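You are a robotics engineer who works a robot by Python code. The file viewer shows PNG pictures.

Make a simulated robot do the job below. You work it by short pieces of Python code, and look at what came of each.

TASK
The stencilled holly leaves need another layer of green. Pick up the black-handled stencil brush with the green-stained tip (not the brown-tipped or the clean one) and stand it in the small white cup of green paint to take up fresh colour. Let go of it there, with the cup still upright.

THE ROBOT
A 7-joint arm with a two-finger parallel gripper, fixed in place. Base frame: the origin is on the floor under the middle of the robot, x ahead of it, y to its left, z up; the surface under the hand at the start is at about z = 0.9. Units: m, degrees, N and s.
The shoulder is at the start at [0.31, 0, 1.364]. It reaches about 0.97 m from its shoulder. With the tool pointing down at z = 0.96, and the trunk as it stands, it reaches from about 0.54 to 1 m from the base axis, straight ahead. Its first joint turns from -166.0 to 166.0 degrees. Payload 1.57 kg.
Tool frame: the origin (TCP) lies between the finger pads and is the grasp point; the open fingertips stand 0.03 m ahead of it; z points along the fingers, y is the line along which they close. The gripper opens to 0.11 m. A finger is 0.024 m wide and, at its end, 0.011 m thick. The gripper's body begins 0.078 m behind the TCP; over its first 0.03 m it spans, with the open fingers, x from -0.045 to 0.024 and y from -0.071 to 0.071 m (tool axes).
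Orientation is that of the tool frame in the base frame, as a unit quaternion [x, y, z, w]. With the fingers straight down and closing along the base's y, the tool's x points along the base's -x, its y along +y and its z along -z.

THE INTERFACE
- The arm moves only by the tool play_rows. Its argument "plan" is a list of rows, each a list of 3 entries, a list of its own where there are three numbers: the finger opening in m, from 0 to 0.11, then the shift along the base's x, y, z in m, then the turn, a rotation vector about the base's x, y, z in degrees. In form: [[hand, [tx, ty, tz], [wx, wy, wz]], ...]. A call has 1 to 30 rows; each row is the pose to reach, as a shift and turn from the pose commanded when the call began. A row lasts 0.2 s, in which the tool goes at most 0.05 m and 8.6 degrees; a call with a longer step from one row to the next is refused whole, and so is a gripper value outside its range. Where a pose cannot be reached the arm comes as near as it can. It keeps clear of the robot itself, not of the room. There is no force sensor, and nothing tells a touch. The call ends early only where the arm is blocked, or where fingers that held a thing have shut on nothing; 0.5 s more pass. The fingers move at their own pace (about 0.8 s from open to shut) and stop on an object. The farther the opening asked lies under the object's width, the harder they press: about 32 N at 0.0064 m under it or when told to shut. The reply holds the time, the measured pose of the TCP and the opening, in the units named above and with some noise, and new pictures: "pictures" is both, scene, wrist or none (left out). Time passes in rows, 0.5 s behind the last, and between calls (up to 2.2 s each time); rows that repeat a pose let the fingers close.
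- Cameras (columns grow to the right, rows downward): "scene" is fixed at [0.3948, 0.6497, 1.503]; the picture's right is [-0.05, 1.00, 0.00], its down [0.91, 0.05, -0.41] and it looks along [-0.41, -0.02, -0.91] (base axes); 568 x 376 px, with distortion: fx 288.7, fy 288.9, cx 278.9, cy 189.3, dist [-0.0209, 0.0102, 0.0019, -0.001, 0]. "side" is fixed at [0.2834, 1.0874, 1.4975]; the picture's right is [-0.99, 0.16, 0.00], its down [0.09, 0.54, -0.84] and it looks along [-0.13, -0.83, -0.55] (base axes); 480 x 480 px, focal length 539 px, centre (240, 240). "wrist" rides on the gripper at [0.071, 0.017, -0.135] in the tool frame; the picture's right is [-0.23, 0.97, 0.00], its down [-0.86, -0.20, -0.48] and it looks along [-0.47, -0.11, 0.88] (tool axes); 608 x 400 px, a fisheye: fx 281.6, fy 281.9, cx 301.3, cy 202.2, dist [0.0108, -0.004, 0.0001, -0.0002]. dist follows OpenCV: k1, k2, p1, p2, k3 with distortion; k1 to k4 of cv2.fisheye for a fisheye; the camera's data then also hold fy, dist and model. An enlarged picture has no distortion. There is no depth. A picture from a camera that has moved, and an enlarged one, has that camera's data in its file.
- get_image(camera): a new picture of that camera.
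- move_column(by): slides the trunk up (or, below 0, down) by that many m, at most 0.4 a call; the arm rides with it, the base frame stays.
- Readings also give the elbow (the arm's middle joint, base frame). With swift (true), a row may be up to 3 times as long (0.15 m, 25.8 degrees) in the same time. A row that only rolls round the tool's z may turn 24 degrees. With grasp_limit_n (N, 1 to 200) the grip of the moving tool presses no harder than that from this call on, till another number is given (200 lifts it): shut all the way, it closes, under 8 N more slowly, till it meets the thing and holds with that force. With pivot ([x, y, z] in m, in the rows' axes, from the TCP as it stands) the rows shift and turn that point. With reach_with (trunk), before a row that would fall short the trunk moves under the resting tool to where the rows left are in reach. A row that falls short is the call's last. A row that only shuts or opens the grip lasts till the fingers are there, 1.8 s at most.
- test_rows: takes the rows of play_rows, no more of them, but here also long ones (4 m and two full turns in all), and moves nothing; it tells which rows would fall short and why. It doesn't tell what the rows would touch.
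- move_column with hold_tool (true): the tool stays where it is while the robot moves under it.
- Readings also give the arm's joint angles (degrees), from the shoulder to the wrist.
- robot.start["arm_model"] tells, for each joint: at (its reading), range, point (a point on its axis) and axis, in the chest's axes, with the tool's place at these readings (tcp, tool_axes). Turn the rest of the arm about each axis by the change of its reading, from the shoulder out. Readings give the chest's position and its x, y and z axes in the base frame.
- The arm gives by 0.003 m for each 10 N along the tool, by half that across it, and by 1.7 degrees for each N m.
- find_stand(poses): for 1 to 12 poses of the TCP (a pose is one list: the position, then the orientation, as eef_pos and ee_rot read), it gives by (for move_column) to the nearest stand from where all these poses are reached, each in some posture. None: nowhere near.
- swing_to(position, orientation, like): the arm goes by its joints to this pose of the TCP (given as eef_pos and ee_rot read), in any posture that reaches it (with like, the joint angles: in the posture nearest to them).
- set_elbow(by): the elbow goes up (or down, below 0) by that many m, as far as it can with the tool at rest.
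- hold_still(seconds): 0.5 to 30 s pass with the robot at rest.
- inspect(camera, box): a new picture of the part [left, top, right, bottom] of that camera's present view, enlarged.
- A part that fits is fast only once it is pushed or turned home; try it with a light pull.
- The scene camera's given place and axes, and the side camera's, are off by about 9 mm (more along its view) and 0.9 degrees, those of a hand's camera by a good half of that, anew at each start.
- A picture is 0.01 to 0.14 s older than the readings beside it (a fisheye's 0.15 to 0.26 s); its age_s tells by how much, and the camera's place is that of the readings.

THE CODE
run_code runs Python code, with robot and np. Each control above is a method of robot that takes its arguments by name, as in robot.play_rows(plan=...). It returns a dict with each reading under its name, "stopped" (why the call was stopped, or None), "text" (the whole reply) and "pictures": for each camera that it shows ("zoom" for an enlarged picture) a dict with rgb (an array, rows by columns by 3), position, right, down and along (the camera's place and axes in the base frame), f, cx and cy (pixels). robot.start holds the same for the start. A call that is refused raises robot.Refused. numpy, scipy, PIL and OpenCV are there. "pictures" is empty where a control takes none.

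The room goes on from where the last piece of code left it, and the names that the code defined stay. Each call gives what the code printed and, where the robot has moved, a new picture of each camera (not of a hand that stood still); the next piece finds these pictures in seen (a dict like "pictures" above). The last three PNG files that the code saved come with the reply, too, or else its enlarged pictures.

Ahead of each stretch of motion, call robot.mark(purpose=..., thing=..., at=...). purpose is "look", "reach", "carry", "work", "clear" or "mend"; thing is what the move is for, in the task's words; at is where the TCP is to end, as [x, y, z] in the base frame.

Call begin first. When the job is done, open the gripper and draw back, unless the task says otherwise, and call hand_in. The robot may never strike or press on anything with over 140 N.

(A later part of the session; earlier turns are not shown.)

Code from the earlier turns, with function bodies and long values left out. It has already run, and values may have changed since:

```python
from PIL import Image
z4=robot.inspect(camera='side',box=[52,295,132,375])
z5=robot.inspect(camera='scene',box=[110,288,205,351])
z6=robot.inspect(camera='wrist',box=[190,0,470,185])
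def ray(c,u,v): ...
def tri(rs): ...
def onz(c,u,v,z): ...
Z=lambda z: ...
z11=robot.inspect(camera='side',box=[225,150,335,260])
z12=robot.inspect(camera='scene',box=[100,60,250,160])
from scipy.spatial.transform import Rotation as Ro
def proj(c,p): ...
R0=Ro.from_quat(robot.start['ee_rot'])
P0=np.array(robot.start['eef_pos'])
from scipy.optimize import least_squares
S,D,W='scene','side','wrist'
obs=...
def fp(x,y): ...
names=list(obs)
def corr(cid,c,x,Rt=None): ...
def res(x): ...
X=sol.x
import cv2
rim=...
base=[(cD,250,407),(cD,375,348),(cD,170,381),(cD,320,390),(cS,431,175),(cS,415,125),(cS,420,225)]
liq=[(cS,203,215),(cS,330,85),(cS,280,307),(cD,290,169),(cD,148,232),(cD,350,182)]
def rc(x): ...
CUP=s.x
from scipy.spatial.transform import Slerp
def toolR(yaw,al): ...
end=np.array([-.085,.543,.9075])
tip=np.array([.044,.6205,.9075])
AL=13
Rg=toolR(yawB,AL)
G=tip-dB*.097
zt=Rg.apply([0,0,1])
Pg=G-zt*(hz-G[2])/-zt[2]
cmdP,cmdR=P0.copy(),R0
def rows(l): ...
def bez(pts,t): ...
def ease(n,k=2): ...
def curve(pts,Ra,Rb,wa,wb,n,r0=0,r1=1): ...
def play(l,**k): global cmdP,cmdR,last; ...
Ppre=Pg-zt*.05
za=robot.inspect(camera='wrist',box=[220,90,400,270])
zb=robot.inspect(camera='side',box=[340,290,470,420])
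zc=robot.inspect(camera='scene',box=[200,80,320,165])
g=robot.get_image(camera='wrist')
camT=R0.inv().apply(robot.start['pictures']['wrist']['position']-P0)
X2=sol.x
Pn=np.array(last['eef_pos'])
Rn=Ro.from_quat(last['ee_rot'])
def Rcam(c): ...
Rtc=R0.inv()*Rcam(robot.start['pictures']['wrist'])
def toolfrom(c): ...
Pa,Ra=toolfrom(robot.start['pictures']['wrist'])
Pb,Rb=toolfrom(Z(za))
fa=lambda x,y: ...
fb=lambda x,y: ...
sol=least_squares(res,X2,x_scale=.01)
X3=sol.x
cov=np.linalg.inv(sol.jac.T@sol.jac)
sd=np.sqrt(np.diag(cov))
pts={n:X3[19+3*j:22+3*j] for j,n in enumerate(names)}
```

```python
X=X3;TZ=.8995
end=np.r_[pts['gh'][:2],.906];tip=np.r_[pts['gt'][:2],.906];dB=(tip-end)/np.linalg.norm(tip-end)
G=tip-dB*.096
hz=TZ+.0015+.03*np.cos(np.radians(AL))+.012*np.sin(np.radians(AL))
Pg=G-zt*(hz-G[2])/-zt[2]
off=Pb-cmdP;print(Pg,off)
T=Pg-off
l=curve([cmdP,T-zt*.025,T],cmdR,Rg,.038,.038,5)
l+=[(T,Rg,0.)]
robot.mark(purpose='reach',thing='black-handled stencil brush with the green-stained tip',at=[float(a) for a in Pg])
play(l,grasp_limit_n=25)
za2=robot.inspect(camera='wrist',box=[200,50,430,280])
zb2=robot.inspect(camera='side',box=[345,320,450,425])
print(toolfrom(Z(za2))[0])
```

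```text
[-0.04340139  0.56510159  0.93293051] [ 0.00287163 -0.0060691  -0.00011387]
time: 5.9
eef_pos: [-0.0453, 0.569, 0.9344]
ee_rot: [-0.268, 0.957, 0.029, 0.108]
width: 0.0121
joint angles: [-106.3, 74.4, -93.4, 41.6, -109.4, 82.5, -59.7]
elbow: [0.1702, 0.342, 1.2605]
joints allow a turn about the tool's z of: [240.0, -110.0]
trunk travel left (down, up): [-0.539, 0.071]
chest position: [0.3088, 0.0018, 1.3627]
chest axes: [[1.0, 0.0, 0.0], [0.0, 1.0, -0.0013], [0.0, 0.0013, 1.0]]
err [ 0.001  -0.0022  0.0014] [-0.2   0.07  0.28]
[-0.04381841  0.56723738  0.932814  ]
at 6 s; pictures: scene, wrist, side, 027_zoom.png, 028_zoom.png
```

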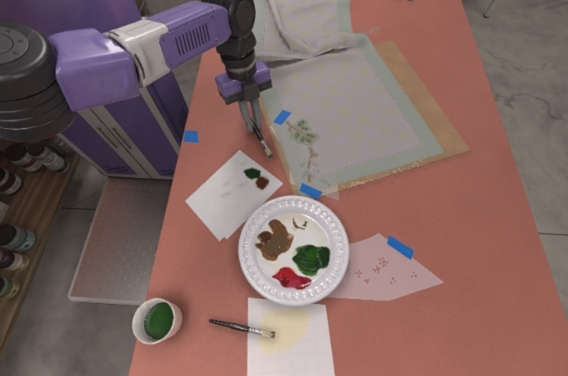

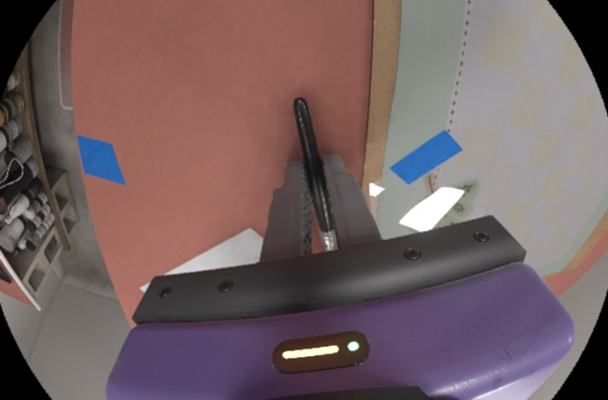

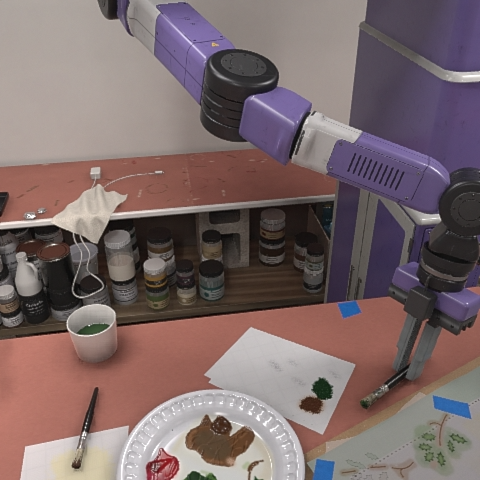

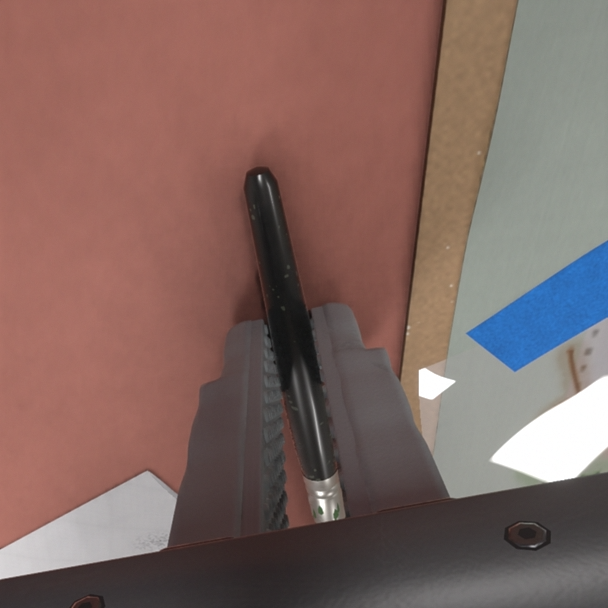

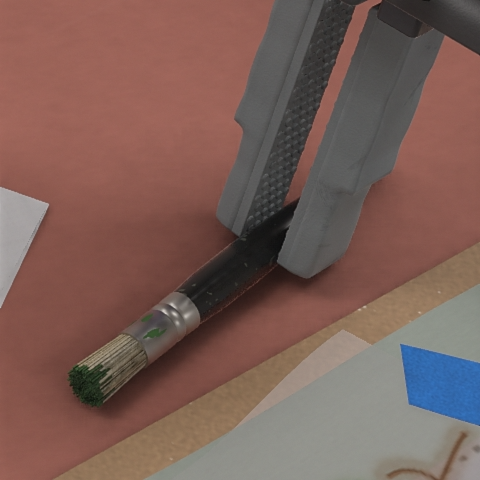

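```python
Pc,Rc_=toolfrom(Z(za2))
def refit():
    global rim,base,liq
    cS2=corr(S,Z(z5),X);cD2=corr(D,Z(z4),X)
    f=lambda l:[((cS2 if c['f']==cS2['f'] else cD2),u,v) for c,u,v in l]
    rim,base,liq=f(rim),f(base),f(liq)
    s=least_squares(rc,CUP,x_scale=.01);print(s.x.round(4),s.fun.round(1));return s.x
CUP=refit()
tipT=Rc_.inv().apply(tip-Pc);endT=Rc_.inv().apply(end-Pc);tipT[1]=endT[1]=0;print(tipT,endT)
am=robot.start['arm_model'];CH=np.array(last['chest position'])
def fk(q):
    R=Ro.identity();t=np.zeros(3);js=[]
    for i in range(7):
        p=np.array(am['point'][i]);a=np.array(am['axis'][i]);js.append((R.apply(p)+t+CH,R.apply(a)))
        r=Ro.from_rotvec(a*np.radians(q[i]-am['at'][i]));t=t+R.apply(p-r.apply(p));R=R*r
    return R.apply(am['tcp'])+t+CH,R*Ro.from_matrix(np.array(am['tool_axes']).T),js
def ik(q,P,R):
    q=np.array(q,float)
    for _ in range(30):
        p,r,js=fk(q);J=np.array([np.r_[np.cross(a,p-o),a] for o,a in js]).T
        e=np.r_[P-p,(R*r.inv()).as_rotvec()];q+=np.degrees(np.linalg.pinv(J)@e)*.5
    return q
def carry(yaw,lean=22):
    Rh=toolR(yaw,AL-(90-lean));dd=np.array([np.cos(np.radians(yaw)),np.sin(np.radians(yaw)),0])
    Ph=np.array([CUP[0],CUP[1],.983])-dd*.008-Rh.apply(tipT)
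    return curve([cmdP,cmdP+[0,0,.17],Ph+[-.14,.03,.10],Ph],cmdR,Rh,0,0,17,.1,.95)
for yaw in(15,0,-15,-30):
    l=carry(yaw);q=last['joint angles'];qs=[]
    for p,r,w in l:q=ik(q,p,r);qs.append(q)
    qs=np.array(qs);print(yaw,q.round(),qs.min(0).round(),qs.max(0).round(),fk(q)[2][3][0].round(3),fk(q)[2][5][0].round(3),robot.test_rows(plan=rows(l))['text'])
for p,r,w in carry(0):print(p.round(3),(p+r.apply(tipT)).round(3))
```

```text
[0.4125 0.442  0.9606 0.0358 0.0298 0.9261 0.0311] [ 0.4  0.4  0.1  0.2  0.2 -0.2 -0.3  0.1  0.1  0.1 -0.1 -1.  -0.3 -0.5
  0.3 -0.7  0.6  0.5  0.1 -0.2 -0.   0.  -0.2  0.2  0.2]
[-0.0929314   0.          0.04878016] [0.05178624 0.         0.01566657]
15 [-21.  57. -71.  87. -68. 104. -82.] [-106.   57.  -93.   42. -109.   83.  -82.] [-21.  80. -71. 100. -68. 104. -50.] [0.6   0.153 1.166] [0.584 0.488 1.226] every row is in reach
0 [-14.  53. -71.  95. -73.  95. -71.] [-106.   53.  -93.   42. -109.   83.  -71.] [-14.  80. -71. 106. -73.  95. -44.] [0.602 0.112 1.143] [0.59  0.442 1.226] every row is in reach
-15 [ -7.  49. -73. 105. -79.  86. -59.] [-106.   49.  -93.   42. -109.   82.  -60.] [ -7.  80. -73. 112. -79.  89. -37.] [0.597 0.072 1.122] [0.584 0.396 1.226] every row is in reach
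-30 [  0.  46. -77. 114. -89.  77. -46.] [-106.   46.  -93.   42. -109.   76.  -60.] [  0.  80. -76. 119. -89.  89. -27.] [0.589 0.036 1.104] [0.566 0.353 1.226] every row is in reach
[-0.046  0.571  0.944] [0.041 0.623 0.917]
[-0.041  0.569  0.973] [0.046 0.622 0.946]
[-0.026  0.565  1.006] [0.06  0.615 0.974]
[-0.005  0.558  1.035] [0.08  0.603 0.995]
[0.021 0.549 1.06 ] [0.104 0.591 1.01 ]
[0.05 0.54 1.08] [0.13  0.577 1.022]
[0.082 0.53  1.096] [0.157 0.563 1.031]
[0.115 0.52  1.11 ] [0.185 0.548 1.037]
[0.148 0.509 1.119] [0.213 0.533 1.04 ]
[0.183 0.499 1.126] [0.241 0.519 1.041]
[0.218 0.488 1.13 ] [0.268 0.504 1.039]
[0.253 0.478 1.13 ] [0.296 0.49  1.035]
[0.288 0.468 1.126] [0.323 0.476 1.027]
[0.323 0.458 1.119] [0.349 0.463 1.017]
[0.357 0.45  1.107] [0.373 0.451 1.003]
[0.382 0.444 1.093] [0.395 0.444 0.989]
[0.391 0.442 1.087] [0.405 0.442 0.983]
at 6 s; pictures: scene, wrist, side
```

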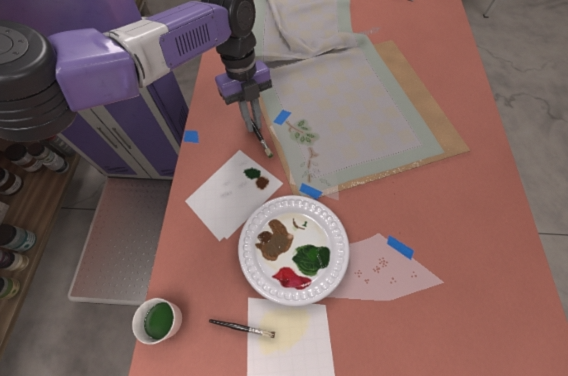

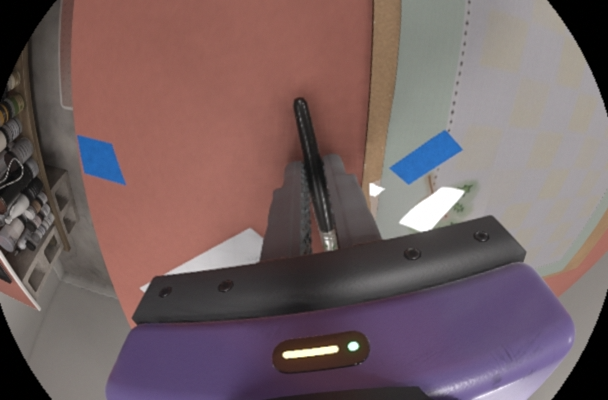

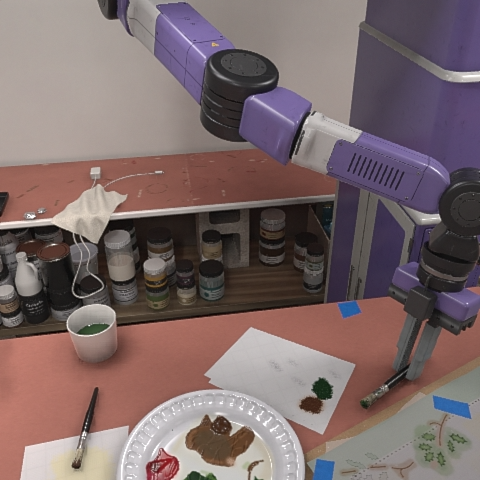

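```python
robot.inspect(camera='side',box=[0,290,150,440])
for yaw in(-40,-50,-60):
    l=carry(yaw);q=last['joint angles'];qs=[]
    for p,r,w in l:q=ik(q,p,r);qs.append(q)
    qs=np.array(qs)
    Rf=toolR(yaw,AL-61);dd=np.array([np.cos(np.radians(yaw)),np.sin(np.radians(yaw)),0])
    Pf=np.array([CUP[0],CUP[1],.907])+dd*.004-Rf.apply(tipT);q2=ik(q,Pf,Rf);q3=ik(q2,Pf-Rf.apply([0,0,.04])+[0,0,.09],Rf)
    print(yaw,q.round(),qs.min(0).round(),qs.max(0).round(),q2.round(),q3.round(),fk(q2)[2][3][0].round(3),fk(q2)[2][5][0].round(3),robot.test_rows(plan=rows(l+[(Pf,Rf,0),(Pf-Rf.apply([0,0,.04])+[0,0,.09],Rf,0)]))['text'])
    print(max((a[1]*b[1].inv()).magnitude() for a,b in zip(l,l[1:]))*57.3, [ (Pf+Rf.apply([-.045,y,-.09])).round(3) for y in(-.071,.071)])
```

```text
-40 [  5.  45. -81. 120. -97.  72. -36.] [-106.   45.  -93.   42. -109.   71.  -60.] [  5.  80. -77. 124. -97.  88. -19.] [   6.   42.  -88.  115. -105.   71.  -39.] [  3.  52. -76. 123. -94.  78. -28.] [0.569 0.013 1.083] [0.534 0.34  1.171] every row is in reach
7.3612124087734125 [array([0.424, 0.339, 1.035]), array([0.516, 0.448, 1.035])]
-50 [   9.   44.  -85.  125. -107.   67.  -24.] [-106.   44.  -93.   42. -112.   67.  -60.] [   9.   80.  -79.  129. -107.   88.  -11.] [   9.   42.  -93.  120. -114.   67.  -27.] [   6.   51.  -79.  129. -103.   74.  -16.] [ 0.565 -0.003  1.079] [0.514 0.32  1.171] every row is in reach
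7.882737768347716 [array([0.406, 0.339, 1.035]), array([0.515, 0.43 , 1.035])]
-60 [  11.   44.  -90.  130. -118.   64.  -11.] [-106.   44.  -93.   42. -122.   64.  -60.] [  11.   80.  -80.  133. -108.   88.   -1.] [  12.   42.  -97.  125. -124.   64.  -13.] [   8.   51.  -82.  135. -113.   73.   -3.] [ 0.563 -0.015  1.077] [0.492 0.305 1.171] every row is in reach
8.43284178676142 [array([0.389, 0.341, 1.035]), array([0.512, 0.412, 1.035])]
at 6 s; pictures: scene, wrist, side, 035_zoom.png
```

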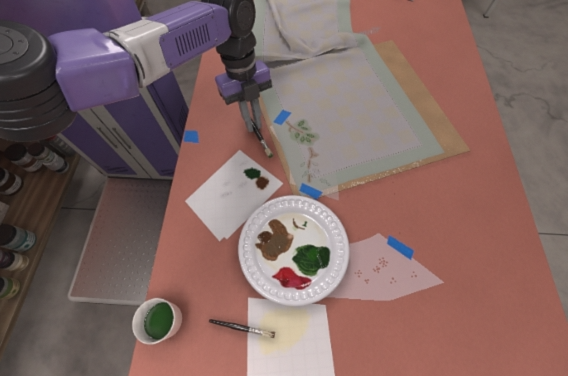

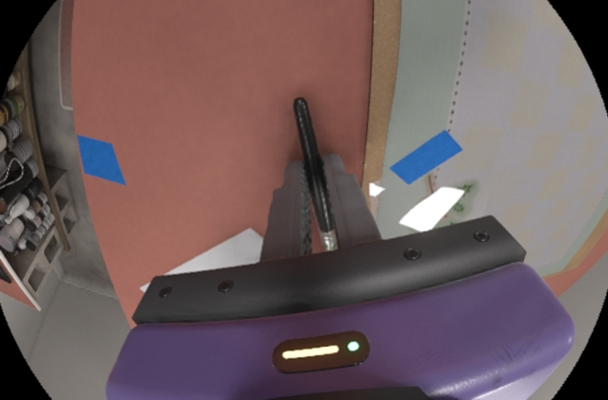

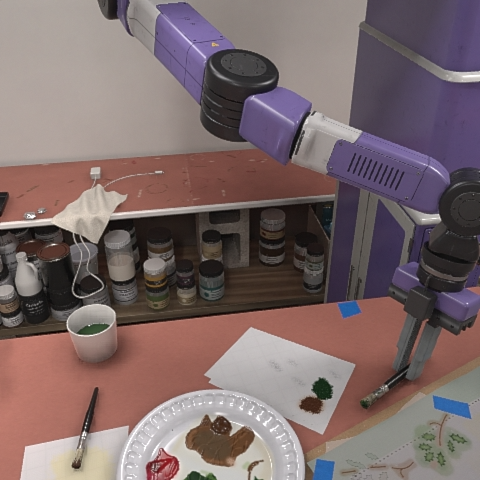

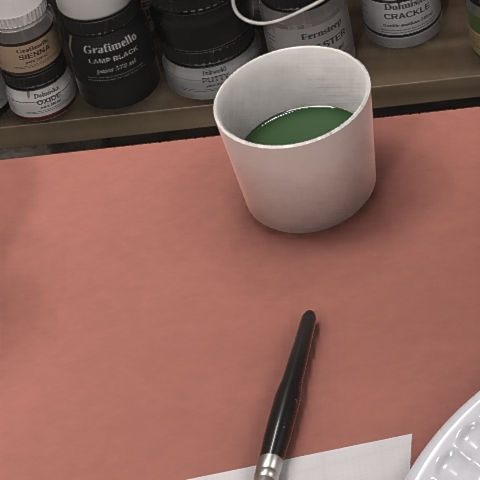

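```python
YAW=-45
dd=np.array([np.cos(np.radians(YAW)),np.sin(np.radians(YAW)),0])
Rf=toolR(YAW,AL-61);Pf=np.array([CUP[0],CUP[1],.907])+dd*.004-Rf.apply(tipT)
robot.mark(purpose='carry',thing='green-tipped stencil brush to the small white cup of green paint',at=[float(a) for a in Pf])
play(carry(YAW))
zd=robot.inspect(camera='side',box=[30,190,210,370])
ze=robot.inspect(camera='scene',box=[60,250,220,356])
zf=robot.inspect(camera='wrist',box=[200,50,430,280])
Pd,Rd=toolfrom(Z(zf));print(Pd,Pd-cmdP,Pd+Rd.apply(tipT))
for cid,z in((D,zd),(S,ze),(W,zf)):print(cid,proj(corr(cid,Z(z),X),Pd+Rd.apply(tipT)),proj(corr(cid,Z(z),X),Pd+Rd.apply(endT)))
```

```text
time: 10.4
eef_pos: [0.3984, 0.4551, 1.0878]
ee_rot: [0.34, 0.819, 0.179, -0.427]
width: 0.0122
joint angles: [6.8, 42.1, -81.6, 123.4, -102.5, 71.3, -30.2]
elbow: [0.574, 0.0022, 1.086]
joints allow a turn about the tool's z of: [210.0, -140.0]
trunk travel left (down, up): [-0.539, 0.071]
chest position: [0.3113, 0.0012, 1.3636]
chest axes: [[1.0, -0.0001, -0.0005], [0.0001, 1.0, -0.0006], [0.0005, 0.0006, 1.0]]
err [ 0.001  -0.002   0.0007] [ 0.21 -0.02 -0.18]
[0.39874094 0.45483786 1.08768817] [ 0.00132905 -0.00223063  0.00058407] [0.40837489 0.44540579 0.9836018 ]
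side [164.96932931 317.87399786] [197.97771161 142.26459494]
scene [322.17238449 241.0294165 ] [301.6191876  125.75404452]
wrist [341.12889427 552.23245058] [253.15619394 174.76446101]
at 10 s; pictures: scene, wrist, side, 041_zoom.png, 042_zoom.png, 043_zoom.png
```

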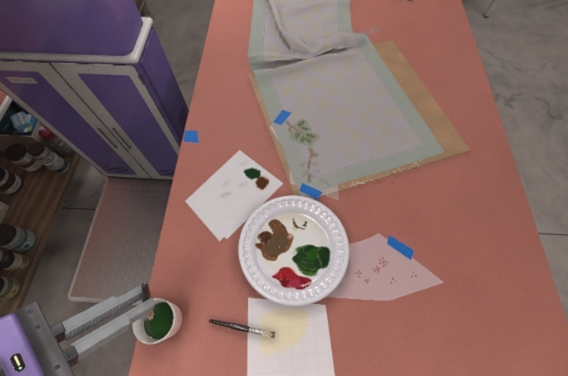

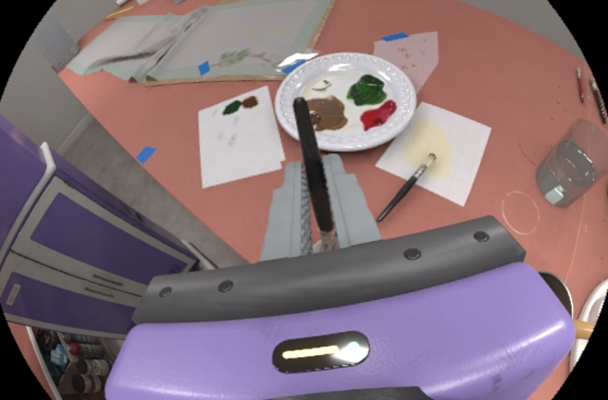

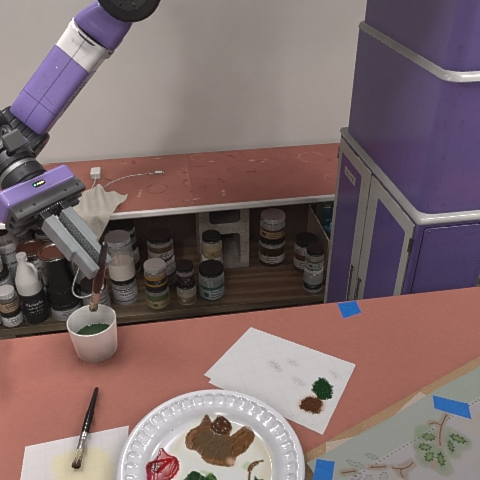

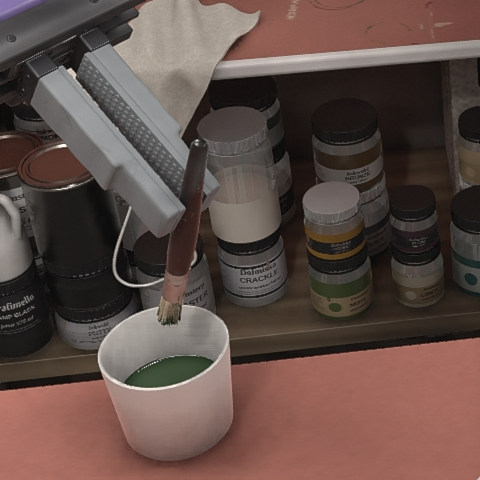

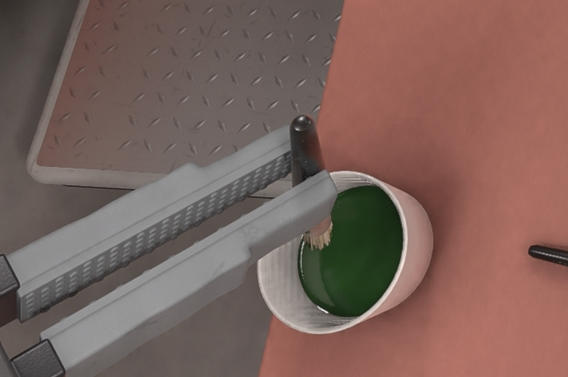

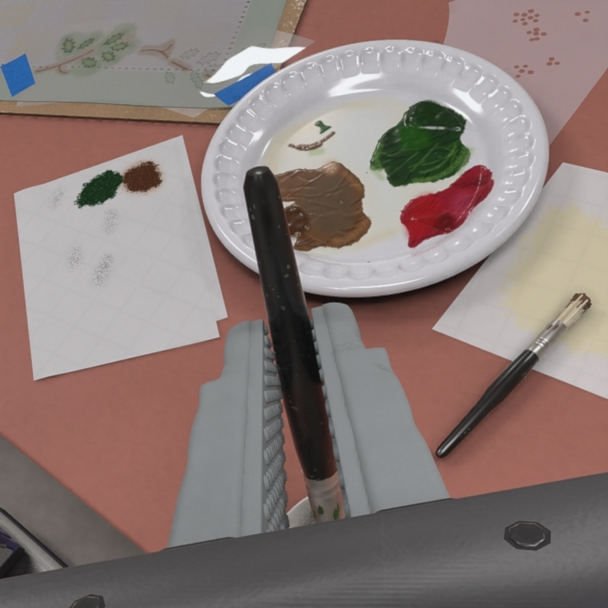

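```python
zg=robot.inspect(camera='side',box=[52,285,132,365]);zh=robot.inspect(camera='scene',box=[110,283,205,346])
for nm,cid,z in(('a',D,zg),('b',S,zh)):
    c=corr(cid,Z(z),X);im=c['rgb'].copy()
    print(proj(c,Pd+Rd.apply(tipT)))
    cv2.circle(im,tuple(int(round(q)) for q in proj(c,Pd+Rd.apply(tipT))),1,(255,0,0),-1)
    Image.fromarray(im).save(nm+'.png')
g=Z(z5)['rgb'][:,:,1].astype(float);g=cv2.GaussianBlur(g,(0,0),1.2)
Image.fromarray(np.clip((g-45)*5,0,255).astype(np.uint8)).save('c.png')
print(tri([ray(corr(D,Z(zd),X),200,142),ray(corr(S,Z(ze),X),301,123)]),Pd+Rd.apply(endT))
print(tri([ray(corr(D,Z(zd),X),169,319),ray(corr(S,Z(ze),X),318,239)]),Pd+Rd.apply(tipT))
```

```text
[239.20161847 145.28185718]
[243.55729254 208.86262269]
(array([0.36774477, 0.48439543, 1.12073334]), [np.float64(2.3563776438228756e-05), np.float64(2.3563776438306246e-05)]) [0.36865599 0.48497083 1.12106715]
(array([0.40744675, 0.44133812, 0.97905755]), [np.float64(0.00029546013560112917), np.float64(0.00029546013560119406)]) [0.40837489 0.44540579 0.9836018 ]
at 10 s; pictures: a.png, b.png, c.png
```

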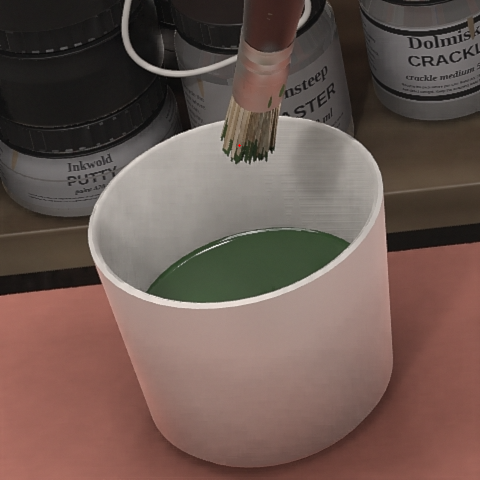

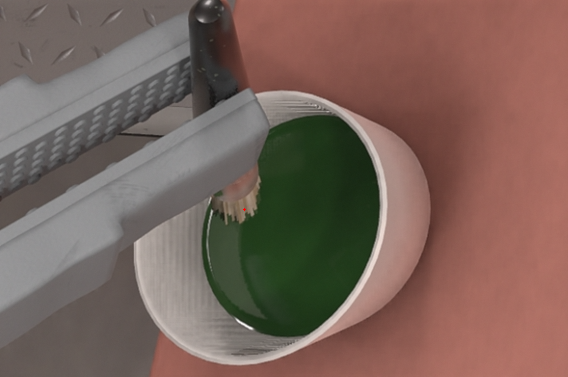

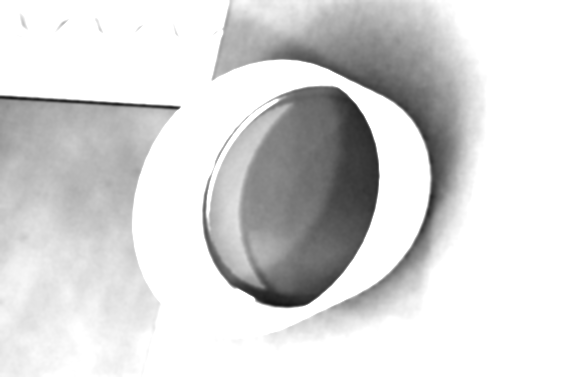

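```python
tp,e=tri([ray(corr(D,Z(zg),X),247,149),ray(corr(S,Z(zh),X),239,206)]);print(tp,e)
ep=tri([ray(corr(D,Z(zd),X),200,142),ray(corr(S,Z(ze),X),301,123)])[0]
print(np.linalg.norm(tp-ep),Rd.inv().apply(tp-Pd),Rd.inv().apply(ep-Pd))
c=corr(S,Z(z5),X)
for zz in(.900,.902,.904,.906,.908):
    print(zz,[round(np.linalg.norm(onz(c,u,v,zz)[:2]-CUP[:2]),4) for u,v in((241,208),(263,130),(268,287))],round(.0311-(.9261-zz)*.1,4))
tT=(Rd.inv().apply(tp-Pd)*2+tipT)/3;eT=Rd.inv().apply(ep-Pd)
for lean,o in((27,.002),(29,.003),(30,.004),(31,.005),(32,.006)):
    Rf=toolR(YAW,AL-(90-lean));t=np.array([CUP[0],CUP[1],.9065])+dd*o;ax=Rf.apply(eT-tT);ax/=np.linalg.norm(ax)
    rp=np.array([[CUP[0]+.0345*np.cos(a),CUP[1]+.0345*np.sin(a),CUP[2]] for a in np.linspace(0,6.283,360)])
    ds=np.linalg.norm(np.cross(rp-t,ax),axis=1);i=ds.argmin();print(lean,o,np.degrees(np.arccos(ax[2])),ds[i]-.007,(rp[i]-t)@ax)
```

```text
[0.40758497 0.44224867 0.97948249] [np.float64(0.0002505637554148939), np.float64(0.00025056375541484204)]
0.15269379001578054 [-0.09726412 -0.00279424  0.04977005] [ 0.05164966 -0.00105224  0.01604995]
0.9 [np.float64(0.0299), np.float64(0.0325), np.float64(0.0319)] 0.0285
0.902 [np.float64(0.0291), np.float64(0.0318), np.float64(0.0314)] 0.0287
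0.904 [np.float64(0.0283), np.float64(0.0311), np.float64(0.0309)] 0.0289
0.906 [np.float64(0.0275), np.float64(0.0304), np.float64(0.0305)] 0.0291
0.908 [np.float64(0.0267), np.float64(0.0298), np.float64(0.03)] 0.0293
27 0.002 27.243768651818232 0.0007044622897178681 0.06476993874148858
29 0.003 29.243640165078173 -0.0006880714432270828 0.0654878544557531
30 0.004 30.243581767474915 -0.0009680414716067556 0.06609168494757327
31 0.005 31.24352676479823 -0.001267428252643304 0.06670553787829603
32 0.006 32.24347483863697 -0.0015866640841107806 0.06732891486060766
at 10 s; pictures: none, as the robot has not moved
```

```python
Rf=toolR(YAW,AL-62);t=np.array([CUP[0],CUP[1],.9085])+dd*.004
Pf=t-Rf.apply(tT);off=Pd-cmdP;T=Pf-off
l=curve([cmdP,T+[0,0,.035]+dd*.002,T],cmdR,Rf,0,0,7,0,.9)
for p,r,w in l:
    tt=p+off+r.apply(tT);ax=r.apply(eT-tT);ax/=np.linalg.norm(ax);print(tt.round(4),(np.linalg.norm(np.cross(rp-tt,ax),axis=1).min()-.007).round(4))
robot.mark(purpose='carry',thing='green-tipped stencil brush into the small white cup of green paint',at=[float(a) for a in Pf])
play(l)
zi=robot.inspect(camera='side',box=[35,260,150,375]);zj=robot.inspect(camera='scene',box=[90,270,215,353]);zk=robot.inspect(camera='wrist',box=[200,50,430,280])
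Pe,Re=toolfrom(Z(zk));print(Pe,Pf,Pe+Re.apply(tT))
```

```text
[0.4083 0.443  0.9766] 0.0218
[0.4099 0.4423 0.9655] 0.0243
[0.4118 0.4414 0.9516] 0.0204
[0.4134 0.4404 0.9377] 0.0154
[0.4149 0.4394 0.9239] 0.0098
[0.4155 0.439  0.9128] 0.0045
[0.4153 0.4391 0.9085] 0.0023
time: 12.1
eef_pos: [0.3984, 0.4604, 1.0149]
ee_rot: [0.349, 0.841, 0.159, -0.382]
width: 0.0122
joint angles: [7.2, 40.6, -88.5, 118.1, -108.9, 70.4, -33.5]
elbow: [0.5619, 0.0051, 1.0757]
joints allow a turn about the tool's z of: [220.0, -140.0]
trunk travel left (down, up): [-0.539, 0.071]
chest position: [0.3113, 0.0012, 1.3636]
chest axes: [[1.0, 0.0, -0.0005], [0.0, 1.0, -0.0006], [0.0005, 0.0006, 1.0]]
err [ 0.0011 -0.0004  0.0022] [-0.06 -0.12 -0.1 ]
[0.39922205 0.45936291 1.01342222] [0.39858366 0.45853116 1.0132518 ] [0.41616092 0.43945376 0.90879937]
at 12 s; pictures: scene, wrist, side, 048_zoom.png, 049_zoom.png, 050_zoom.png
```

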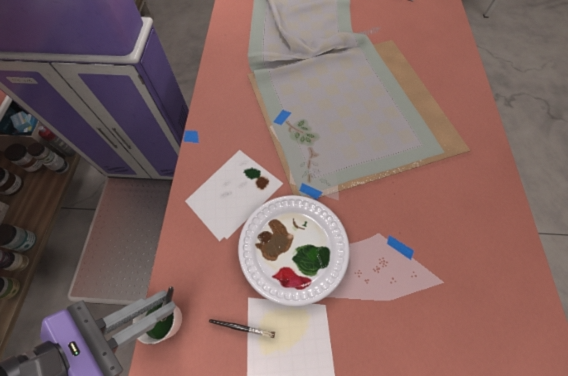

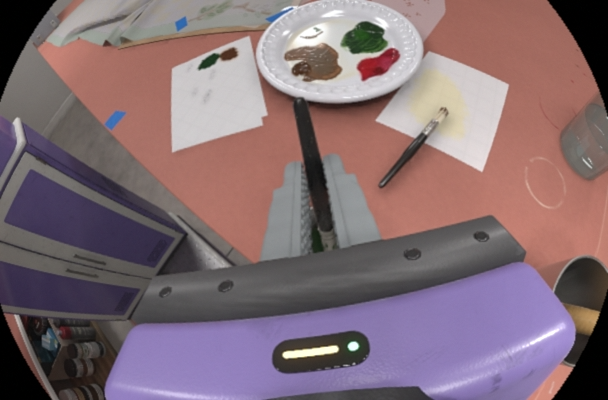

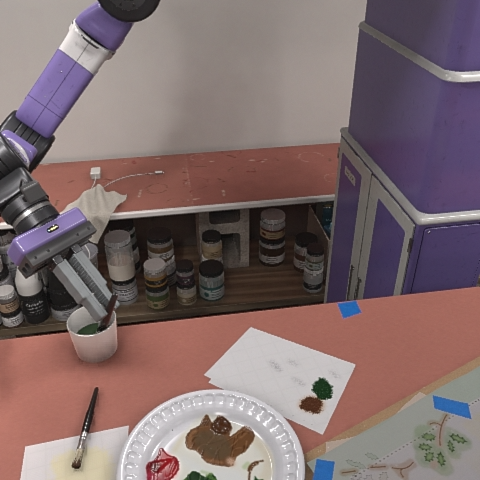

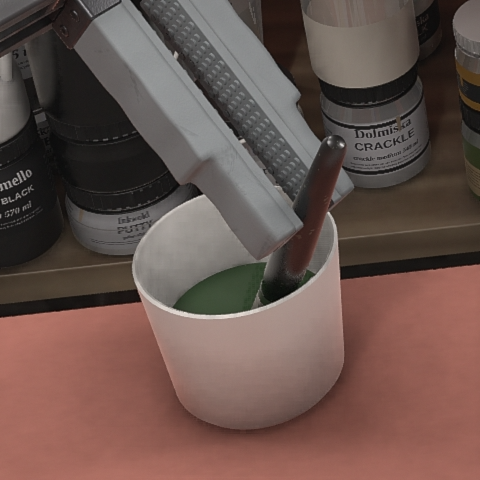

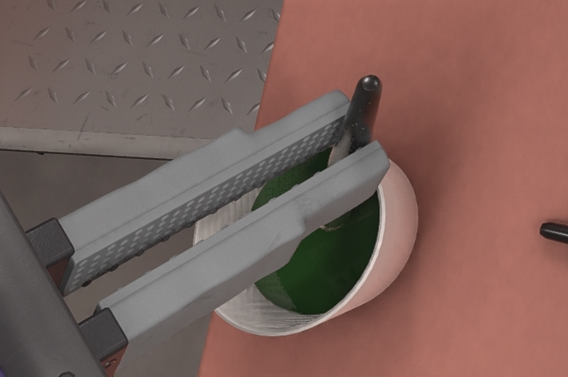

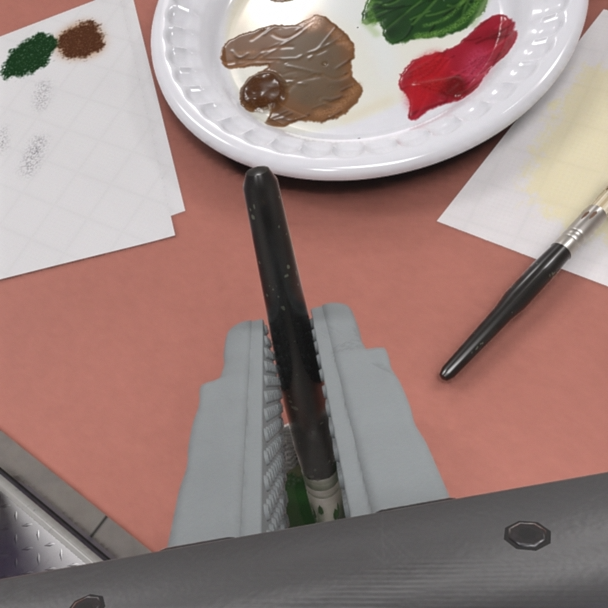

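```python
zf_=Rf.apply([0,0,1]);Pout=cmdP-zf_*.06+[0,0,.07]
robot.mark(purpose='clear',thing='green-tipped stencil brush standing in the cup',at=[float(a) for a in Pout])
play([(cmdP,cmdR,.019),(cmdP,cmdR,.042)])
zi=robot.inspect(camera='side',box=[35,260,150,375]);zj=robot.inspect(camera='scene',box=[90,270,215,353])
```

```text
time: 13.3
eef_pos: [0.3984, 0.4606, 1.0144]
ee_rot: [0.349, 0.841, 0.158, -0.382]
width: 0.0421
joint angles: [7.2, 40.6, -88.5, 118.0, -108.8, 70.4, -33.5]
elbow: [0.5617, 0.0072, 1.0763]
joints allow a turn about the tool's z of: [220.0, -140.0]
trunk travel left (down, up): [-0.539, 0.071]
chest position: [0.3113, 0.0013, 1.3636]
chest axes: [[1.0, 0.0, -0.0005], [0.0, 1.0, -0.0006], [0.0005, 0.0006, 1.0]]
err [ 0.0011 -0.0002  0.0017] [-0.15 -0.08 -0.05]
at 13 s; pictures: scene, wrist, side, 053_zoom.png, 054_zoom.png
```

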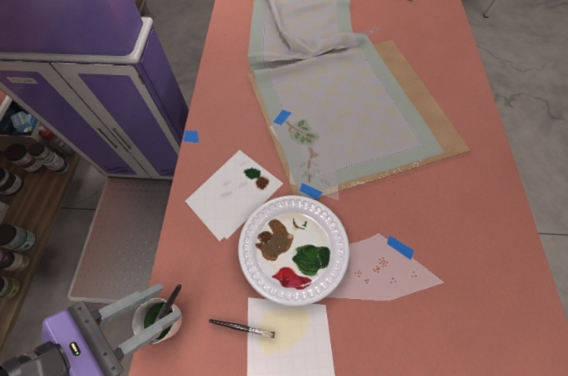

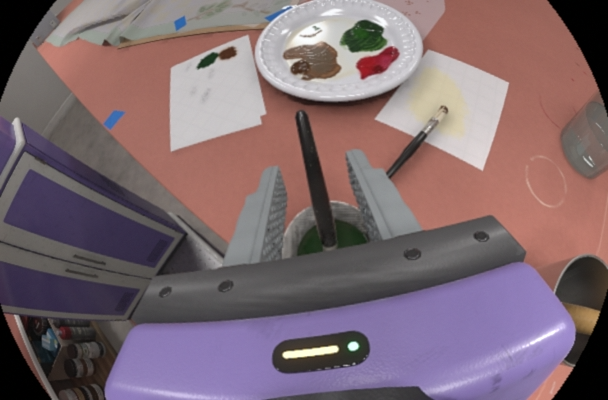

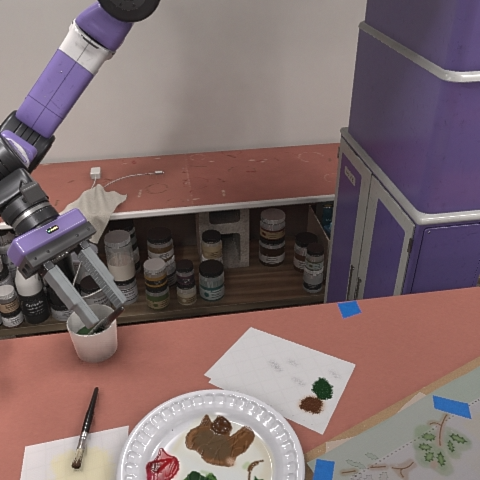

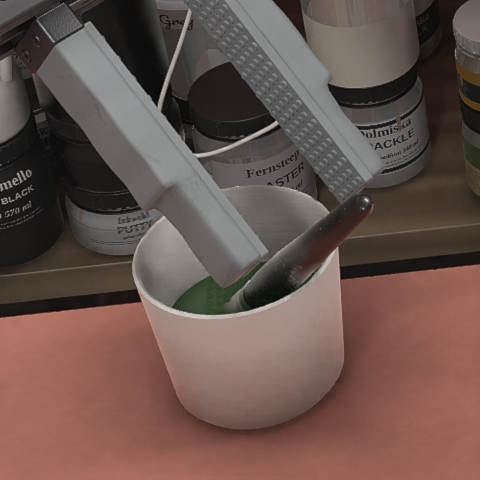

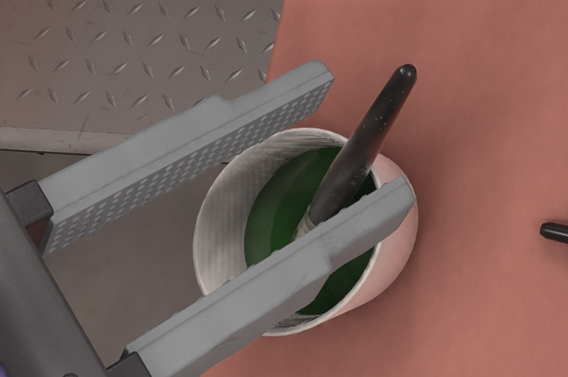

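```python
e2,er=tri([ray(corr(D,Z(zi),X),367,201),ray(corr(S,Z(zj),X),409,70)]);print(e2,er)
f2,er=tri([ray(corr(D,Z(zi),X),256,297),ray(corr(S,Z(zj),X),322,215)]);print(f2,er)
ax=(e2-f2)/np.linalg.norm(e2-f2);print(np.degrees(np.arccos(ax[2])),e2-ax*.151,np.linalg.norm((e2-ax*.151)[:2]-CUP[:2]))
```

```text
[0.35784439 0.49601212 1.02051209] [np.float64(0.0002640724164665128), np.float64(0.000264072416466445)]
[0.4079477  0.44616313 0.9410126 ] [np.float64(0.00045823346332233986), np.float64(0.0004582334633222162)]
41.63795666501141 [0.42896702 0.4252505  0.90766102] 0.023467404634634464
at 13 s; pictures: none, as the robot has not moved
```

```python
l=curve([cmdP,cmdP-zf_*.05+[0,0,.01],Pout],cmdR,cmdR,.042,.07,6)
print(robot.test_rows(plan=rows(l))['text'])
robot.mark(purpose='clear',thing='green-tipped stencil brush standing in the cup',at=[float(a) for a in Pout])
play(l)
zi=robot.inspect(camera='side',box=[35,260,150,375]);zj=robot.inspect(camera='scene',box=[90,270,215,353])
```

```text
every row is in reach
time: 14.9
eef_pos: [0.43, 0.4275, 1.1228]
ee_rot: [0.35, 0.84, 0.162, -0.382]
width: 0.0695
joint angles: [7.0, 49.7, -76.9, 126.4, -97.8, 77.1, -24.8]
elbow: [0.6093, -0.0025, 1.1208]
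joints allow a turn about the tool's z of: [200.0, -140.0]
trunk travel left (down, up): [-0.539, 0.071]
chest position: [0.3104, 0.0008, 1.3608]
chest axes: [[1.0, 0.0, -0.0006], [0.0, 1.0, -0.0006], [0.0006, 0.0006, 1.0]]
err [ 0.0007 -0.0012  0.0008] [ 0.21 -0.18 -0.36]
at 15 s; pictures: scene, wrist, side, 058_zoom.png, 059_zoom.png
```

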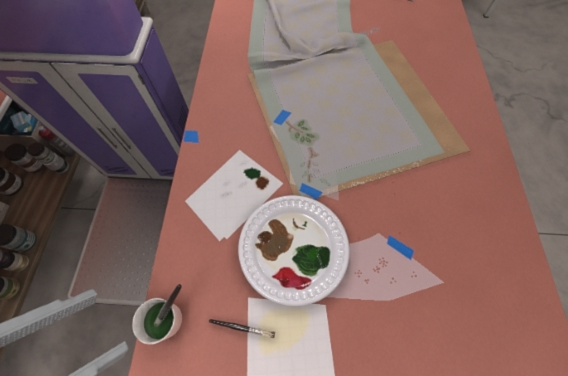

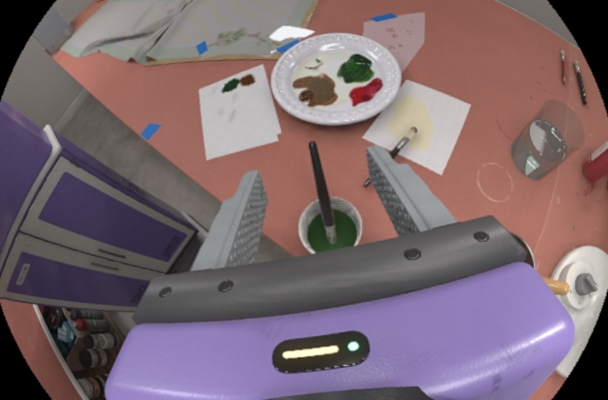

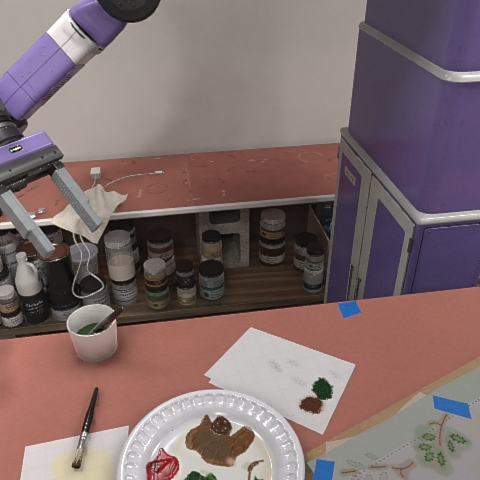

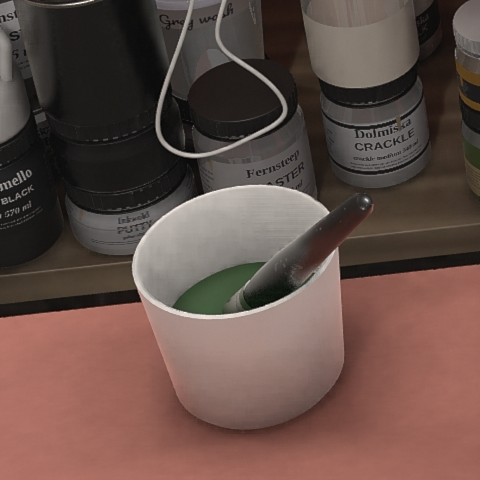

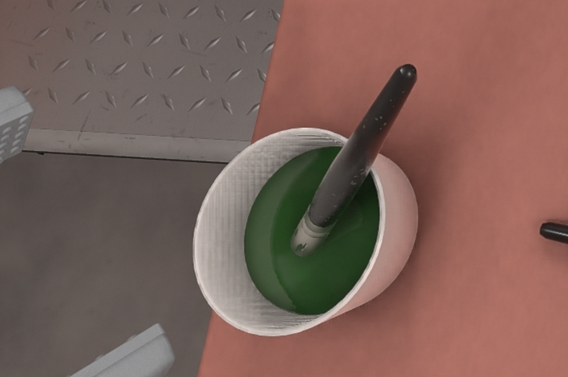

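Request:
hand_in()

```text
Handed in.
```

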